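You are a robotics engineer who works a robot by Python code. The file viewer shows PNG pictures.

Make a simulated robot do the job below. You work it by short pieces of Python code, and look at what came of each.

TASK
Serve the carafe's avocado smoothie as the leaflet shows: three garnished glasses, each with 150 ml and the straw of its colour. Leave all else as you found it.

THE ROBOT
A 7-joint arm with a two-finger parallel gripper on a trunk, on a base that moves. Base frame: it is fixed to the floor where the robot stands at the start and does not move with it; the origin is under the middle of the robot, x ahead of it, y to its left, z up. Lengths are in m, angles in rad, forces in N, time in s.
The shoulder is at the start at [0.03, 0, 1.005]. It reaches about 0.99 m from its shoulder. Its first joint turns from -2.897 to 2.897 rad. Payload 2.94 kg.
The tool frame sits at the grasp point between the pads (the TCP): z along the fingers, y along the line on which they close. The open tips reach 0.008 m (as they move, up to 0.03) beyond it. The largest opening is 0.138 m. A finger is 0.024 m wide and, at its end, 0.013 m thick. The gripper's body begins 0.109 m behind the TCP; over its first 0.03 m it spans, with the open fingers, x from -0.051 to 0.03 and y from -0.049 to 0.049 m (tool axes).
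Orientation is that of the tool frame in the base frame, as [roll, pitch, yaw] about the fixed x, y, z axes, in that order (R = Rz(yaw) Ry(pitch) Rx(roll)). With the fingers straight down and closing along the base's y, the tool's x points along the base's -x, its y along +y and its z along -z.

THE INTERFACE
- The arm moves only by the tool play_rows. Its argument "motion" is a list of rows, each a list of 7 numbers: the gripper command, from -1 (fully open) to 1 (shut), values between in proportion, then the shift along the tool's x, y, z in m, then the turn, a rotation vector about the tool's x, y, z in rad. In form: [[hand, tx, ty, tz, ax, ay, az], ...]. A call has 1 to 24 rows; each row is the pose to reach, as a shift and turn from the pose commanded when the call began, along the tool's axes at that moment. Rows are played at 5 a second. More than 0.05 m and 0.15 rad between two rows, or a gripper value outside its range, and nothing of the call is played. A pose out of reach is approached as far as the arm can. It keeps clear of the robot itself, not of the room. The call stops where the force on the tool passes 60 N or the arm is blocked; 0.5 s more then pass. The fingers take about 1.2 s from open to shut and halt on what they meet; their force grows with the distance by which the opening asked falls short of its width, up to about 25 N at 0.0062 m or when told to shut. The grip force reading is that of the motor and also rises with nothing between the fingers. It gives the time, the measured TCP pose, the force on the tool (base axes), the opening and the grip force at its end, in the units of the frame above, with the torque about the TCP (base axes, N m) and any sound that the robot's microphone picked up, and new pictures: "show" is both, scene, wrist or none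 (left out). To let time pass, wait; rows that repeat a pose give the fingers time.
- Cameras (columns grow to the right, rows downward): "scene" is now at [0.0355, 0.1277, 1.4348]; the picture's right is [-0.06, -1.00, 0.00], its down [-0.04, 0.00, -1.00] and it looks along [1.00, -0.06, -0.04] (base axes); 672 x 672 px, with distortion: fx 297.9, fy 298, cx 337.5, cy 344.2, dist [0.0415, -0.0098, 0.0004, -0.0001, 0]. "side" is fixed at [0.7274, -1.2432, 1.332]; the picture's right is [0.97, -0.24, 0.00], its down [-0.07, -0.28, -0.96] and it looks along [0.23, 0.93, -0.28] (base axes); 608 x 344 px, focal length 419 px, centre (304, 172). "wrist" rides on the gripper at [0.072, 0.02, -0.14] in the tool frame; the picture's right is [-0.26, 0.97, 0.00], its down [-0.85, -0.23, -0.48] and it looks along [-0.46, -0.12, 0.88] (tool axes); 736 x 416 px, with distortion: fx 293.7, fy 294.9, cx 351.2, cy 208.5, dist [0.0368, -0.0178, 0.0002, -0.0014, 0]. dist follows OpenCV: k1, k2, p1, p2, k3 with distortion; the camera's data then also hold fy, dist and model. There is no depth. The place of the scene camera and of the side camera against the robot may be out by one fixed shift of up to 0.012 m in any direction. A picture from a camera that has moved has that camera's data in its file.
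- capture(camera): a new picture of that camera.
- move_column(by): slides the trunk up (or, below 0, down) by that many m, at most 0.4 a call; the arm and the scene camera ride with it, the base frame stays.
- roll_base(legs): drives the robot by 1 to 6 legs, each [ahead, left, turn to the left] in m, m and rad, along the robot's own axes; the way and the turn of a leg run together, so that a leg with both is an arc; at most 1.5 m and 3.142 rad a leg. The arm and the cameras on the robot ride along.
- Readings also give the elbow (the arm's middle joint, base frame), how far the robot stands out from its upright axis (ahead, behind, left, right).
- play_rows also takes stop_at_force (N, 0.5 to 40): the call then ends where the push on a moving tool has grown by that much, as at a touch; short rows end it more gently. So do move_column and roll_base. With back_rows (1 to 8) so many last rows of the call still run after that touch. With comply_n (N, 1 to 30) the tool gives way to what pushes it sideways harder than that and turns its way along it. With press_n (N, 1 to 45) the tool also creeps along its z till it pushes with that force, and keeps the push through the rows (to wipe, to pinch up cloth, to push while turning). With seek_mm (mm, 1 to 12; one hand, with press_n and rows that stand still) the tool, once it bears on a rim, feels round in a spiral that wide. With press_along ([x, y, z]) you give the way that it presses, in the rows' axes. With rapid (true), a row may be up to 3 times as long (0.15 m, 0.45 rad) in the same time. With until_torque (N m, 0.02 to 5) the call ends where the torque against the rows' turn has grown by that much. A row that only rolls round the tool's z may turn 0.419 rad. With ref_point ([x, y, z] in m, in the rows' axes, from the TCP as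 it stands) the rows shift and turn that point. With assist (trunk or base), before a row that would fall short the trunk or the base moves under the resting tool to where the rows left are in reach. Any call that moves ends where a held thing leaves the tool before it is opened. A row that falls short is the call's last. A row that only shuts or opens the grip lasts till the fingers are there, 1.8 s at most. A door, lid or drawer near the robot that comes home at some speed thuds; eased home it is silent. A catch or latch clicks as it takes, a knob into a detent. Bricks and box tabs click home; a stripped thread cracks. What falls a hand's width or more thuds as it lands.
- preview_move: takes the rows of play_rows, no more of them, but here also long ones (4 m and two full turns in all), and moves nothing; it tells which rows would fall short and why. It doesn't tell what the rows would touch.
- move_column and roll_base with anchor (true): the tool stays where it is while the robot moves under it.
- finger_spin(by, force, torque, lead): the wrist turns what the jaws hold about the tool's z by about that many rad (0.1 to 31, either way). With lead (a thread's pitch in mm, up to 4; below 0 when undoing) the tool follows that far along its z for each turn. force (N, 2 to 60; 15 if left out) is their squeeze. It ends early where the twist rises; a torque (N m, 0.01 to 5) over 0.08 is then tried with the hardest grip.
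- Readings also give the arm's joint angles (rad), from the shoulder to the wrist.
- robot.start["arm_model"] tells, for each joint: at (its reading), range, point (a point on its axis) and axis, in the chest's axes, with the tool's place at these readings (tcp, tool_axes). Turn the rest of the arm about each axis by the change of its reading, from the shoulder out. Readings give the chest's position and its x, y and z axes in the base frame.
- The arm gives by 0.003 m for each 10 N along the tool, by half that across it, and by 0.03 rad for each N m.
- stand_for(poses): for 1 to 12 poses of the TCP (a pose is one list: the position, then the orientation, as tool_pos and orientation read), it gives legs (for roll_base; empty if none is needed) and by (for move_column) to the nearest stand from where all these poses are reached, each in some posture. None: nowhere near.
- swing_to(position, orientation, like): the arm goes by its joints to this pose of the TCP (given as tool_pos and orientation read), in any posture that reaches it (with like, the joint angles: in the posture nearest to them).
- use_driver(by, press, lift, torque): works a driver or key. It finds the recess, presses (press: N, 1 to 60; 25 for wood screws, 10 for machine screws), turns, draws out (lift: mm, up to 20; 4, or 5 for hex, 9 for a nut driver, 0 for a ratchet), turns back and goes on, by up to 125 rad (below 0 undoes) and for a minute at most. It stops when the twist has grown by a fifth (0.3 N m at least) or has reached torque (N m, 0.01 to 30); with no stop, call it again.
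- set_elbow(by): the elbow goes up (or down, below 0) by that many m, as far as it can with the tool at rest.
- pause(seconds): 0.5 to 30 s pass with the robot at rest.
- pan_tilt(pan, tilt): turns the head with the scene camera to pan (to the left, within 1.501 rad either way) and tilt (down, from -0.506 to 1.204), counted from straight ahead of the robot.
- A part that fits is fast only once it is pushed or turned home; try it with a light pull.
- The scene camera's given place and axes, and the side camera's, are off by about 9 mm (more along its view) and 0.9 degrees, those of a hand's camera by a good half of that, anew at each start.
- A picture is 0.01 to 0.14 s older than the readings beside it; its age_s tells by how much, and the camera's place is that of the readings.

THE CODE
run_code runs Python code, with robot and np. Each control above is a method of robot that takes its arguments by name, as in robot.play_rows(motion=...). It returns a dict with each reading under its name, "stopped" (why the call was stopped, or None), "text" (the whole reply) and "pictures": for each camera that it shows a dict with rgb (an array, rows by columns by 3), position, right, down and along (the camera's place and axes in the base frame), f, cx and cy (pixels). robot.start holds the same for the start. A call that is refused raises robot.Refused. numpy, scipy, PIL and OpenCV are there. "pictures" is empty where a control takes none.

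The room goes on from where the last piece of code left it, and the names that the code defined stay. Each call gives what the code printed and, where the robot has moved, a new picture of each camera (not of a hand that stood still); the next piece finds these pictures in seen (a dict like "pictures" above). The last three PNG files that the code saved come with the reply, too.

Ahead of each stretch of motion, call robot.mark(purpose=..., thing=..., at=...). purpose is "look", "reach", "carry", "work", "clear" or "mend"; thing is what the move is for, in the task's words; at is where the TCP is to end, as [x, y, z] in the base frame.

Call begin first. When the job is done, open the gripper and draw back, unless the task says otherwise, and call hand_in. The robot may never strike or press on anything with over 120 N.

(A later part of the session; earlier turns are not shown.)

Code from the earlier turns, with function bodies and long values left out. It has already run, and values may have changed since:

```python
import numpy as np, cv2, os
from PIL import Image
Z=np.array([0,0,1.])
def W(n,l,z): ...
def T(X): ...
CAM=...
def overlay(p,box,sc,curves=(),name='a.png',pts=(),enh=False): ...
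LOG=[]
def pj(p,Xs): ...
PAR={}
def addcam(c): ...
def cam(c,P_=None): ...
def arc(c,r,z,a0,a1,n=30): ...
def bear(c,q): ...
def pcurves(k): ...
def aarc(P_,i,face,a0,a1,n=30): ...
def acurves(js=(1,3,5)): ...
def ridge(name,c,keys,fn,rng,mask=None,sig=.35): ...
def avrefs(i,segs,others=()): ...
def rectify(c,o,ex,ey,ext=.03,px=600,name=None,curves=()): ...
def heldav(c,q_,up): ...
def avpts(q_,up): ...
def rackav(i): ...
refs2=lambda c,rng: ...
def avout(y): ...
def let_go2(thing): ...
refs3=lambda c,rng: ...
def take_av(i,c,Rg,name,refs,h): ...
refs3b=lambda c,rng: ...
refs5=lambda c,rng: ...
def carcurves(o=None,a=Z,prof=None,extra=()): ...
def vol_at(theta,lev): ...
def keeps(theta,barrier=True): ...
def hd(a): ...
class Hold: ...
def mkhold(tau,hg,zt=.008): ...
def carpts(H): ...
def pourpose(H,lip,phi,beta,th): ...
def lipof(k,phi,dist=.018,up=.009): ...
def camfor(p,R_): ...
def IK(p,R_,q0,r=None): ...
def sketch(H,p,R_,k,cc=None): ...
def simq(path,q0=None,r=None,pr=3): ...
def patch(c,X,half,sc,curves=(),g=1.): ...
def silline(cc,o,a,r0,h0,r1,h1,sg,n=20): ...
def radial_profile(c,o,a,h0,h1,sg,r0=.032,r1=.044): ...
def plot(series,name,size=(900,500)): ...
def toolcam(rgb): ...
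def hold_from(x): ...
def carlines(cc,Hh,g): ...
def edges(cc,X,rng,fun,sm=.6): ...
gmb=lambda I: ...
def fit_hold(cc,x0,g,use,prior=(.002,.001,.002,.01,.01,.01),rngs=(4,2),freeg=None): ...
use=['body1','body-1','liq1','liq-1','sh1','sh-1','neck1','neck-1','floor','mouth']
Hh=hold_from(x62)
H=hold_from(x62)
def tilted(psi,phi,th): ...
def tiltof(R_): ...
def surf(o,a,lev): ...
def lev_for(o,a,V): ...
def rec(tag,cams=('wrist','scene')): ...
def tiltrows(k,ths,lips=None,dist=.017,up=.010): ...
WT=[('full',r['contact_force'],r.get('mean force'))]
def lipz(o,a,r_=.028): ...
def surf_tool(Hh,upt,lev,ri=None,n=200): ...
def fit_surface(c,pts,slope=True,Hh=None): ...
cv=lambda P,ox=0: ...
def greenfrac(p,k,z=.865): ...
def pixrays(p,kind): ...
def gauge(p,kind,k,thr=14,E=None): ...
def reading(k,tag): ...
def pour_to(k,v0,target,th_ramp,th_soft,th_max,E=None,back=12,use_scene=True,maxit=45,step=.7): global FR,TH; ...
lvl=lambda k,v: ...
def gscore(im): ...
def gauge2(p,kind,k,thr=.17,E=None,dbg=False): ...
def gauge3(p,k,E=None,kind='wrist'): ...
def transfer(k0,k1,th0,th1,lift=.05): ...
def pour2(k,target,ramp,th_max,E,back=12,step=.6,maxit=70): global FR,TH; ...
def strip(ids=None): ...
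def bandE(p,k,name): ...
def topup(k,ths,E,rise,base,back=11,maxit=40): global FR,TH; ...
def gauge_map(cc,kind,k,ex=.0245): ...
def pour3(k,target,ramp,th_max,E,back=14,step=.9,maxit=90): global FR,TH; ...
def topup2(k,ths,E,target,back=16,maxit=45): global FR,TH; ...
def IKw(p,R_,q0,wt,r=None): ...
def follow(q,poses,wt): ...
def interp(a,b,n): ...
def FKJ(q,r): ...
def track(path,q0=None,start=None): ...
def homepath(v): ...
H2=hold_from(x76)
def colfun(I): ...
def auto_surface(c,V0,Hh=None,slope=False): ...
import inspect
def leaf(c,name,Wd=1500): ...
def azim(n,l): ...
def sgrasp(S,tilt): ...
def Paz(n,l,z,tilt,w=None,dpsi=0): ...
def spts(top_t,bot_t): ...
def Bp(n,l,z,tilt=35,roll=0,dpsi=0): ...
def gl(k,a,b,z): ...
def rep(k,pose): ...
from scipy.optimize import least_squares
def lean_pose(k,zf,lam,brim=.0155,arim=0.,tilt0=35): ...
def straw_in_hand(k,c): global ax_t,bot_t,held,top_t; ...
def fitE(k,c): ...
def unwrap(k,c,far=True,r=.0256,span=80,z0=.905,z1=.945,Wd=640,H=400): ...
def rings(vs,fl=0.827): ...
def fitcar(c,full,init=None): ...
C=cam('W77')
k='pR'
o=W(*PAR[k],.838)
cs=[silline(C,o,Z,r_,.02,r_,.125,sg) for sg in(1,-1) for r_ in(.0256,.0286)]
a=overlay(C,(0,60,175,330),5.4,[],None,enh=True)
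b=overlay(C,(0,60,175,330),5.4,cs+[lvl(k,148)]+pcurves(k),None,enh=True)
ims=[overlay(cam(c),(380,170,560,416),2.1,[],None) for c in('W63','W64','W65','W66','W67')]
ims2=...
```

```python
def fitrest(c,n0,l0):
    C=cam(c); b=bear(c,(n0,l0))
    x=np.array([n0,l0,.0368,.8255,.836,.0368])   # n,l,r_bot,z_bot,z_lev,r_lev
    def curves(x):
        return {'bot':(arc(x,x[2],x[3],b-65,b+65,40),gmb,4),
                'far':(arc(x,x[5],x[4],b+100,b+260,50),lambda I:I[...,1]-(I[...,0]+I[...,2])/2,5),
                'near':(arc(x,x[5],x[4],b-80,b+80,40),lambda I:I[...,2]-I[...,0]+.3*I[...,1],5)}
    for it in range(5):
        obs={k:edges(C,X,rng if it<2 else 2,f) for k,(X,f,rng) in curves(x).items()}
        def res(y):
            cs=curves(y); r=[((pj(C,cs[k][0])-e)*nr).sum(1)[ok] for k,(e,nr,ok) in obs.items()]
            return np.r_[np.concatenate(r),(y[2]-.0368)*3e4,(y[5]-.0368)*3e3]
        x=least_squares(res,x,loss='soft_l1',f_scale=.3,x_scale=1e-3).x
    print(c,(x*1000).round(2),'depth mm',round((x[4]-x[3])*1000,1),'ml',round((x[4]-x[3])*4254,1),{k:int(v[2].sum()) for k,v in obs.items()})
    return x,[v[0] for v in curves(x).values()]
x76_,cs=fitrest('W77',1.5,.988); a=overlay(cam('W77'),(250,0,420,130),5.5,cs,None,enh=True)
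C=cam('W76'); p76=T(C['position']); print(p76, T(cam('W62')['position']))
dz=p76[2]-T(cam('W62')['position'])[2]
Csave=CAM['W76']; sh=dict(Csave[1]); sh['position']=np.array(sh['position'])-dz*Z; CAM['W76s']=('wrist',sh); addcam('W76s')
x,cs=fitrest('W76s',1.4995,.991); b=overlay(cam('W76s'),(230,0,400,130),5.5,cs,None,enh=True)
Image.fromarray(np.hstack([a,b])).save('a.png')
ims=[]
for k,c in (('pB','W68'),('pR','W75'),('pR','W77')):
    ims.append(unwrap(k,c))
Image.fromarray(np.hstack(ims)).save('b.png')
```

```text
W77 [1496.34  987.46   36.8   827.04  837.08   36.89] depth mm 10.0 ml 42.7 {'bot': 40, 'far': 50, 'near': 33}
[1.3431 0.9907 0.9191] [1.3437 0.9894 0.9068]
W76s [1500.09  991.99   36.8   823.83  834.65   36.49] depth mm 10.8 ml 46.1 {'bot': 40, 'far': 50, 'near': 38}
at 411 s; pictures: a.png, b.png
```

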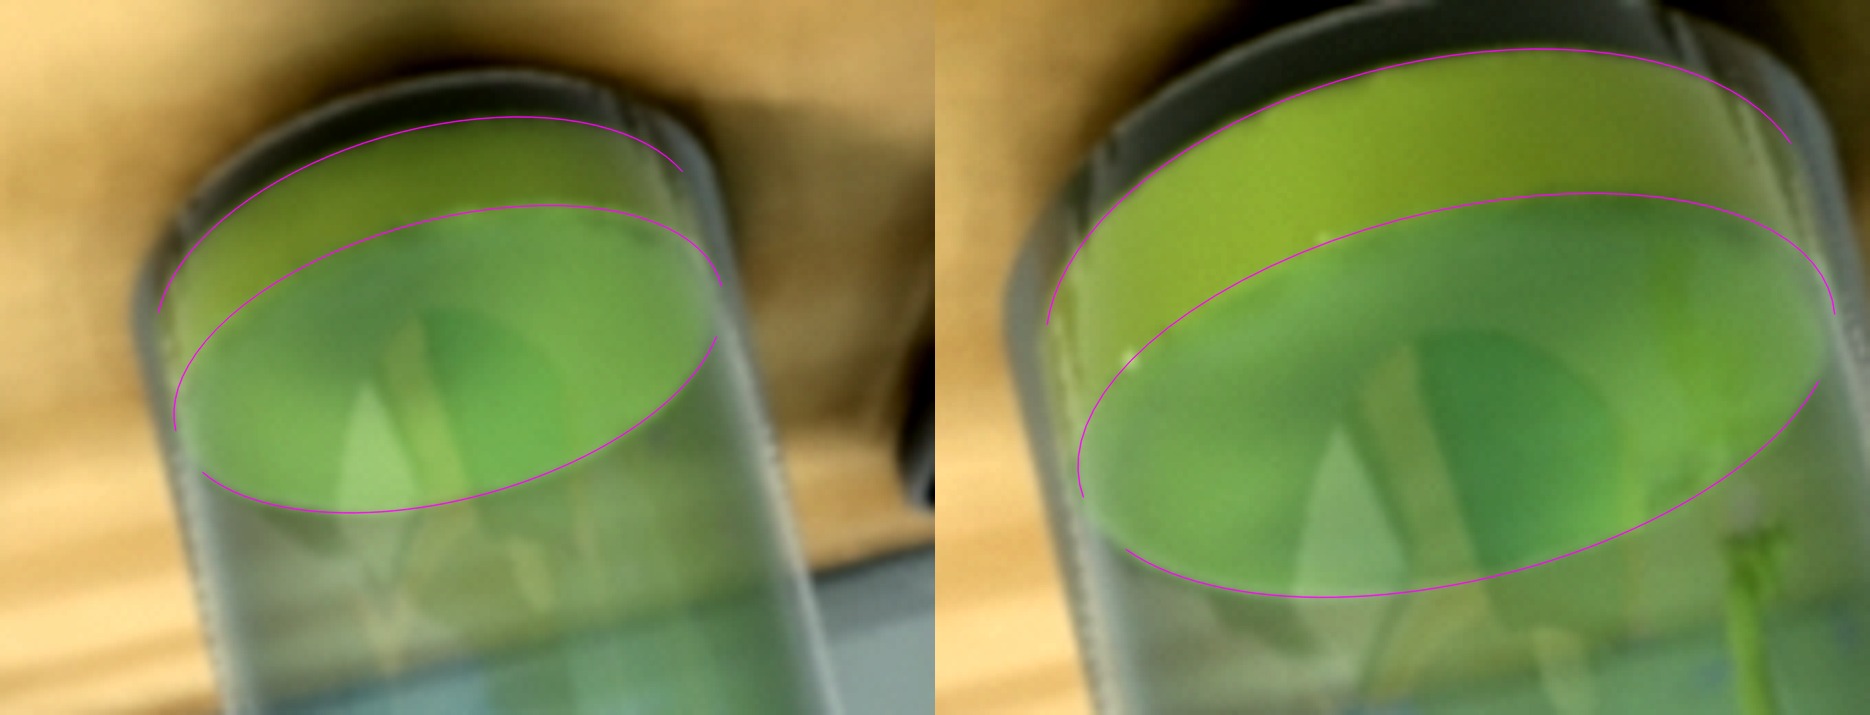

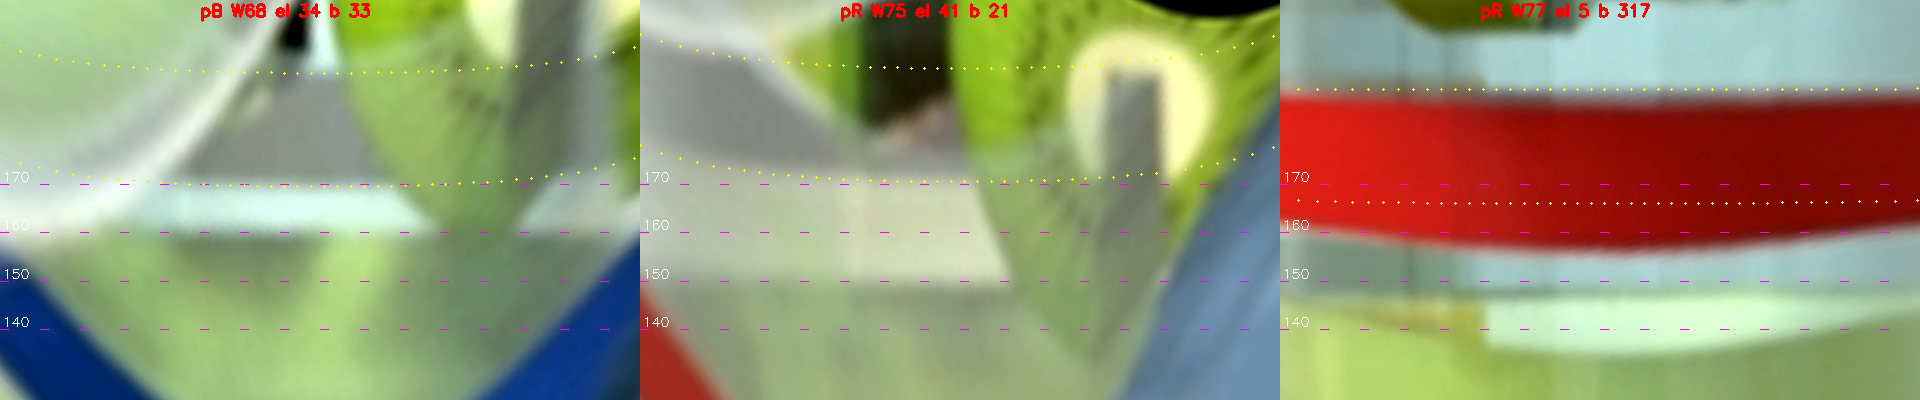

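```python
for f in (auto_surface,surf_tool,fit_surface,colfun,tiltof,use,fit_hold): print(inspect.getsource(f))
print(WT)
print({k:v for k,v in vars(Hh).items()} if hasattr(Hh,'__dict__') else Hh)
ims=[overlay(cam(c),(200,0,520,416),1.5,[],None) for c in('W63','W65','W66','W67')]
ims2=[overlay(cam(c),(200,0,520,416),1.5,[],None) for c in('W68','W69','W70','W71')]
ims3=[overlay(cam(c),(200,0,520,416),1.5,[],None) for c in('W72','W73','W74','W75')]
Image.fromarray(np.vstack([np.hstack(ims),np.hstack(ims2),np.hstack(ims3)])).save('a.png')
```

```text
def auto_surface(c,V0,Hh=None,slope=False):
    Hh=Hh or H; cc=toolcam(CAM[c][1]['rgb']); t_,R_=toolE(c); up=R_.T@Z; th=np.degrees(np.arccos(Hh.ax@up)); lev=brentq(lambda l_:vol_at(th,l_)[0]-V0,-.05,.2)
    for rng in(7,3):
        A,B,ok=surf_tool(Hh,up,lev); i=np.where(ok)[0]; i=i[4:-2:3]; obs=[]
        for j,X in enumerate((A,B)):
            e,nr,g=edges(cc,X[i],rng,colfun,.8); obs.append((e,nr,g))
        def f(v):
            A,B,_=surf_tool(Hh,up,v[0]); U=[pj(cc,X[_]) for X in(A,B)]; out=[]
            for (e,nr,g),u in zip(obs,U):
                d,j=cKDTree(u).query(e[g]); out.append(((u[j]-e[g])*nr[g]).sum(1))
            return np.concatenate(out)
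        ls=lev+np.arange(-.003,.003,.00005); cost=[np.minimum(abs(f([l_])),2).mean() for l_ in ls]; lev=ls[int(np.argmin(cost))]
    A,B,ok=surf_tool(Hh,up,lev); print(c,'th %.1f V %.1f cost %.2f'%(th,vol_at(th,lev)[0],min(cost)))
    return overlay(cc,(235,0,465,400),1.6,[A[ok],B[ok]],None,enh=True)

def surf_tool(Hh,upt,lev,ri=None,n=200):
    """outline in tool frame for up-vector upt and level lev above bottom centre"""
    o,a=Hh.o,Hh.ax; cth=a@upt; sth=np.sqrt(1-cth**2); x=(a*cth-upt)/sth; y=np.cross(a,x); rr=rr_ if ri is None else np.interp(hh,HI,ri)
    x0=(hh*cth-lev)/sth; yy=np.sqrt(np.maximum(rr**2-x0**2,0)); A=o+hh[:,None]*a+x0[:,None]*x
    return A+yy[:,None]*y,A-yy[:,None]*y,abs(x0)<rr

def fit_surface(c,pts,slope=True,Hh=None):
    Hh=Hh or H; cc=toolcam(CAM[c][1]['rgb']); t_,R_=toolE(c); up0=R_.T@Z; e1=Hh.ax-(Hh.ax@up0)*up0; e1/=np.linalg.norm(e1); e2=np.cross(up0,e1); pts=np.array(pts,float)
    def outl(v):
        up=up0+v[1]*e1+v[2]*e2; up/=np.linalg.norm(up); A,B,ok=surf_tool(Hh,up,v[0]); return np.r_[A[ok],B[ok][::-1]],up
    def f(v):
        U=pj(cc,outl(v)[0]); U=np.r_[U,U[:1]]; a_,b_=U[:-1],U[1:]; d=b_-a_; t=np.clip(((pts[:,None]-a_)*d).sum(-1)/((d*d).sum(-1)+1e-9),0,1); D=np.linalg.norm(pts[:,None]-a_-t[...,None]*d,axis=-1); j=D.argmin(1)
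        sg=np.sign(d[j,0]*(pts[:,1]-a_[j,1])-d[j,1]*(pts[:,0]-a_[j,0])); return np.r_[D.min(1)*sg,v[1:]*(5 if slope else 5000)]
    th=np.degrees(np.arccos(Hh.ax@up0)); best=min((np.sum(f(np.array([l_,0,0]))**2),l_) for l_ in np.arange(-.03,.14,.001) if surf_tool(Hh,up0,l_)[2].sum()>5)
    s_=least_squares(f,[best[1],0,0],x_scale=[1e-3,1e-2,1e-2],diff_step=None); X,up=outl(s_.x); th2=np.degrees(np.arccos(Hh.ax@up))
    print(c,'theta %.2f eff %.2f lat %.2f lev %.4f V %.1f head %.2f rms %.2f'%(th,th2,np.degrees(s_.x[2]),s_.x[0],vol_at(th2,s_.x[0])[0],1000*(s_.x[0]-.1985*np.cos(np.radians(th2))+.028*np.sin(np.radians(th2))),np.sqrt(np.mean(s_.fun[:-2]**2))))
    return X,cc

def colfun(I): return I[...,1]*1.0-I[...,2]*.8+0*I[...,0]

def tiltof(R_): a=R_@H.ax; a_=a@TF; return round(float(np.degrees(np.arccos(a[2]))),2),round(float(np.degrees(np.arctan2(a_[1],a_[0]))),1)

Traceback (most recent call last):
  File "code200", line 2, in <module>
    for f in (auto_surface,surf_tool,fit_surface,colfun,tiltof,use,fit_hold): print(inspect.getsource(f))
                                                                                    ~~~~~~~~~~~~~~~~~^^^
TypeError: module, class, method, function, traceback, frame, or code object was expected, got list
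at 411 s; pictures: none, as the robot has not moved
```

```python
print(WT); print(H.o,H.ax,H2.o,H2.ax)
ims=[]
for c,v0 in (('W63',532),('W64',532),('W65',532),('W66',450),('W67',450),('W68',368),('W69',368),('W70',231),('W71',215),('W72',215),('W73',215),('W74',60),('W75',50)):
    addcam(c)
    try: ims.append(auto_surface(c,v0))
    except Exception as e: print(c,e)
while len(ims)<15: ims.append(np.zeros_like(ims[0]))
Image.fromarray(np.vstack([np.hstack(ims[:5]),np.hstack(ims[5:10]),np.hstack(ims[10:15])])).save('a.png')
```

```text
[('full', [0.4, 0.2, -7.6], [-0.08, 0.03, -6.79]), ('66', [0.7, -0.2, -7.1], [0.06, -0.15, -6.8]), ('b1', [0.1, -0.7, -5.8], [-0.26, 0.1, -6.03]), ('b2', [0.0, -0.1, -5.9], [-0.03, -0.05, -5.14]), ('y', [0.1, 0.5, -4.1], [0.01, 0.06, -3.76]), ('y2', [-0.1, -0.9, -3.7], [0.14, 0.2, -3.53]), ('y3', [0.3, 0.1, -4.0], [0.12, -0.05, -3.62]), ('r', [0.4, 0.4, -2.5], [0.09, 0.08, -2.15])]
[ 0.07352708 -0.00032951  0.04796099] [-8.78663188e-01 -1.36989568e-04 -4.77442125e-01] [ 0.07325335 -0.00067428  0.04886254] [-0.87545195  0.00304885 -0.48329556]
W63 th 49.9 V 531.6 cost 0.72
W64 th 66.0 V 515.0 cost 0.96
W65 th 66.0 V 515.0 cost 0.98
W66 th 61.4 V 456.3 cost 1.07
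W67 th 61.4 V 450.3 cost 1.11
W68 th 66.1 V 349.9 cost 0.86
W69 th 67.9 V 359.9 cost 1.03
W70 th 72.5 V 231.0 cost 0.68
W71 th 77.0 V 205.1 cost 1.09
W72 th 74.9 V 215.0 cost 0.71
W73 th 74.7 V 211.8 cost 0.70
W74 th 82.9 V 59.0 cost 0.96
W75 th 80.8 V 37.2 cost 0.89
at 411 s; pictures: a.png
```

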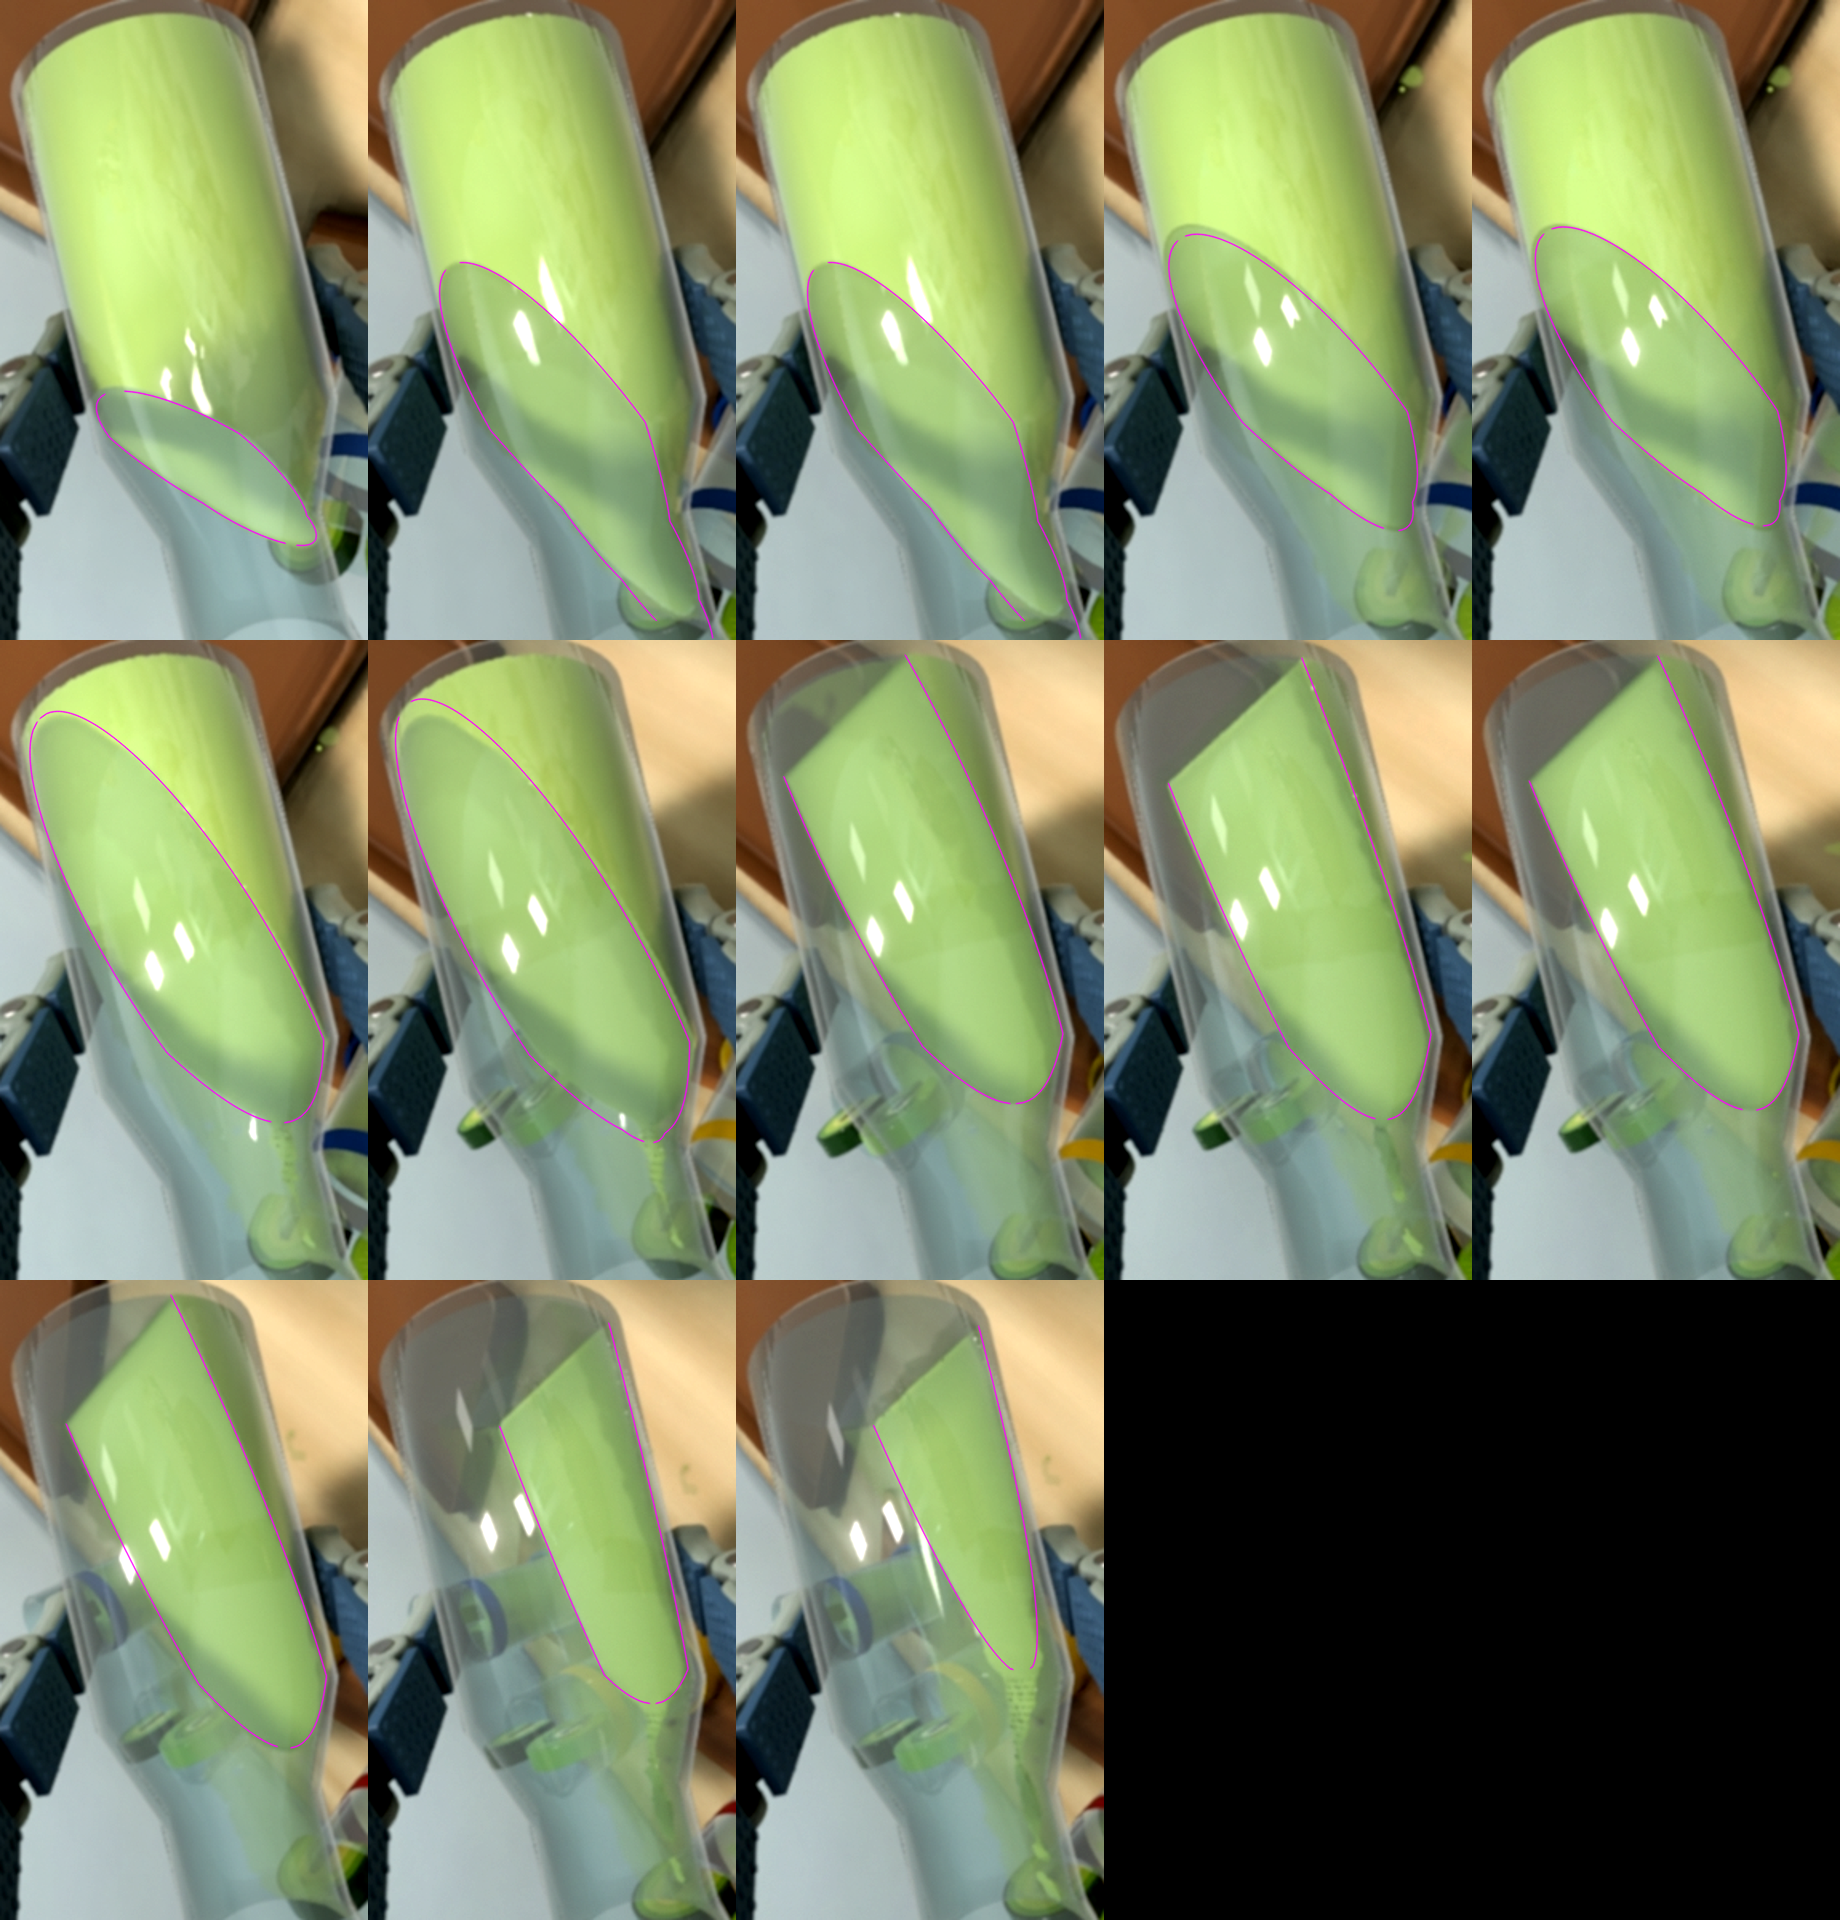

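Request:
hand_in()

```text
Handed in.
```

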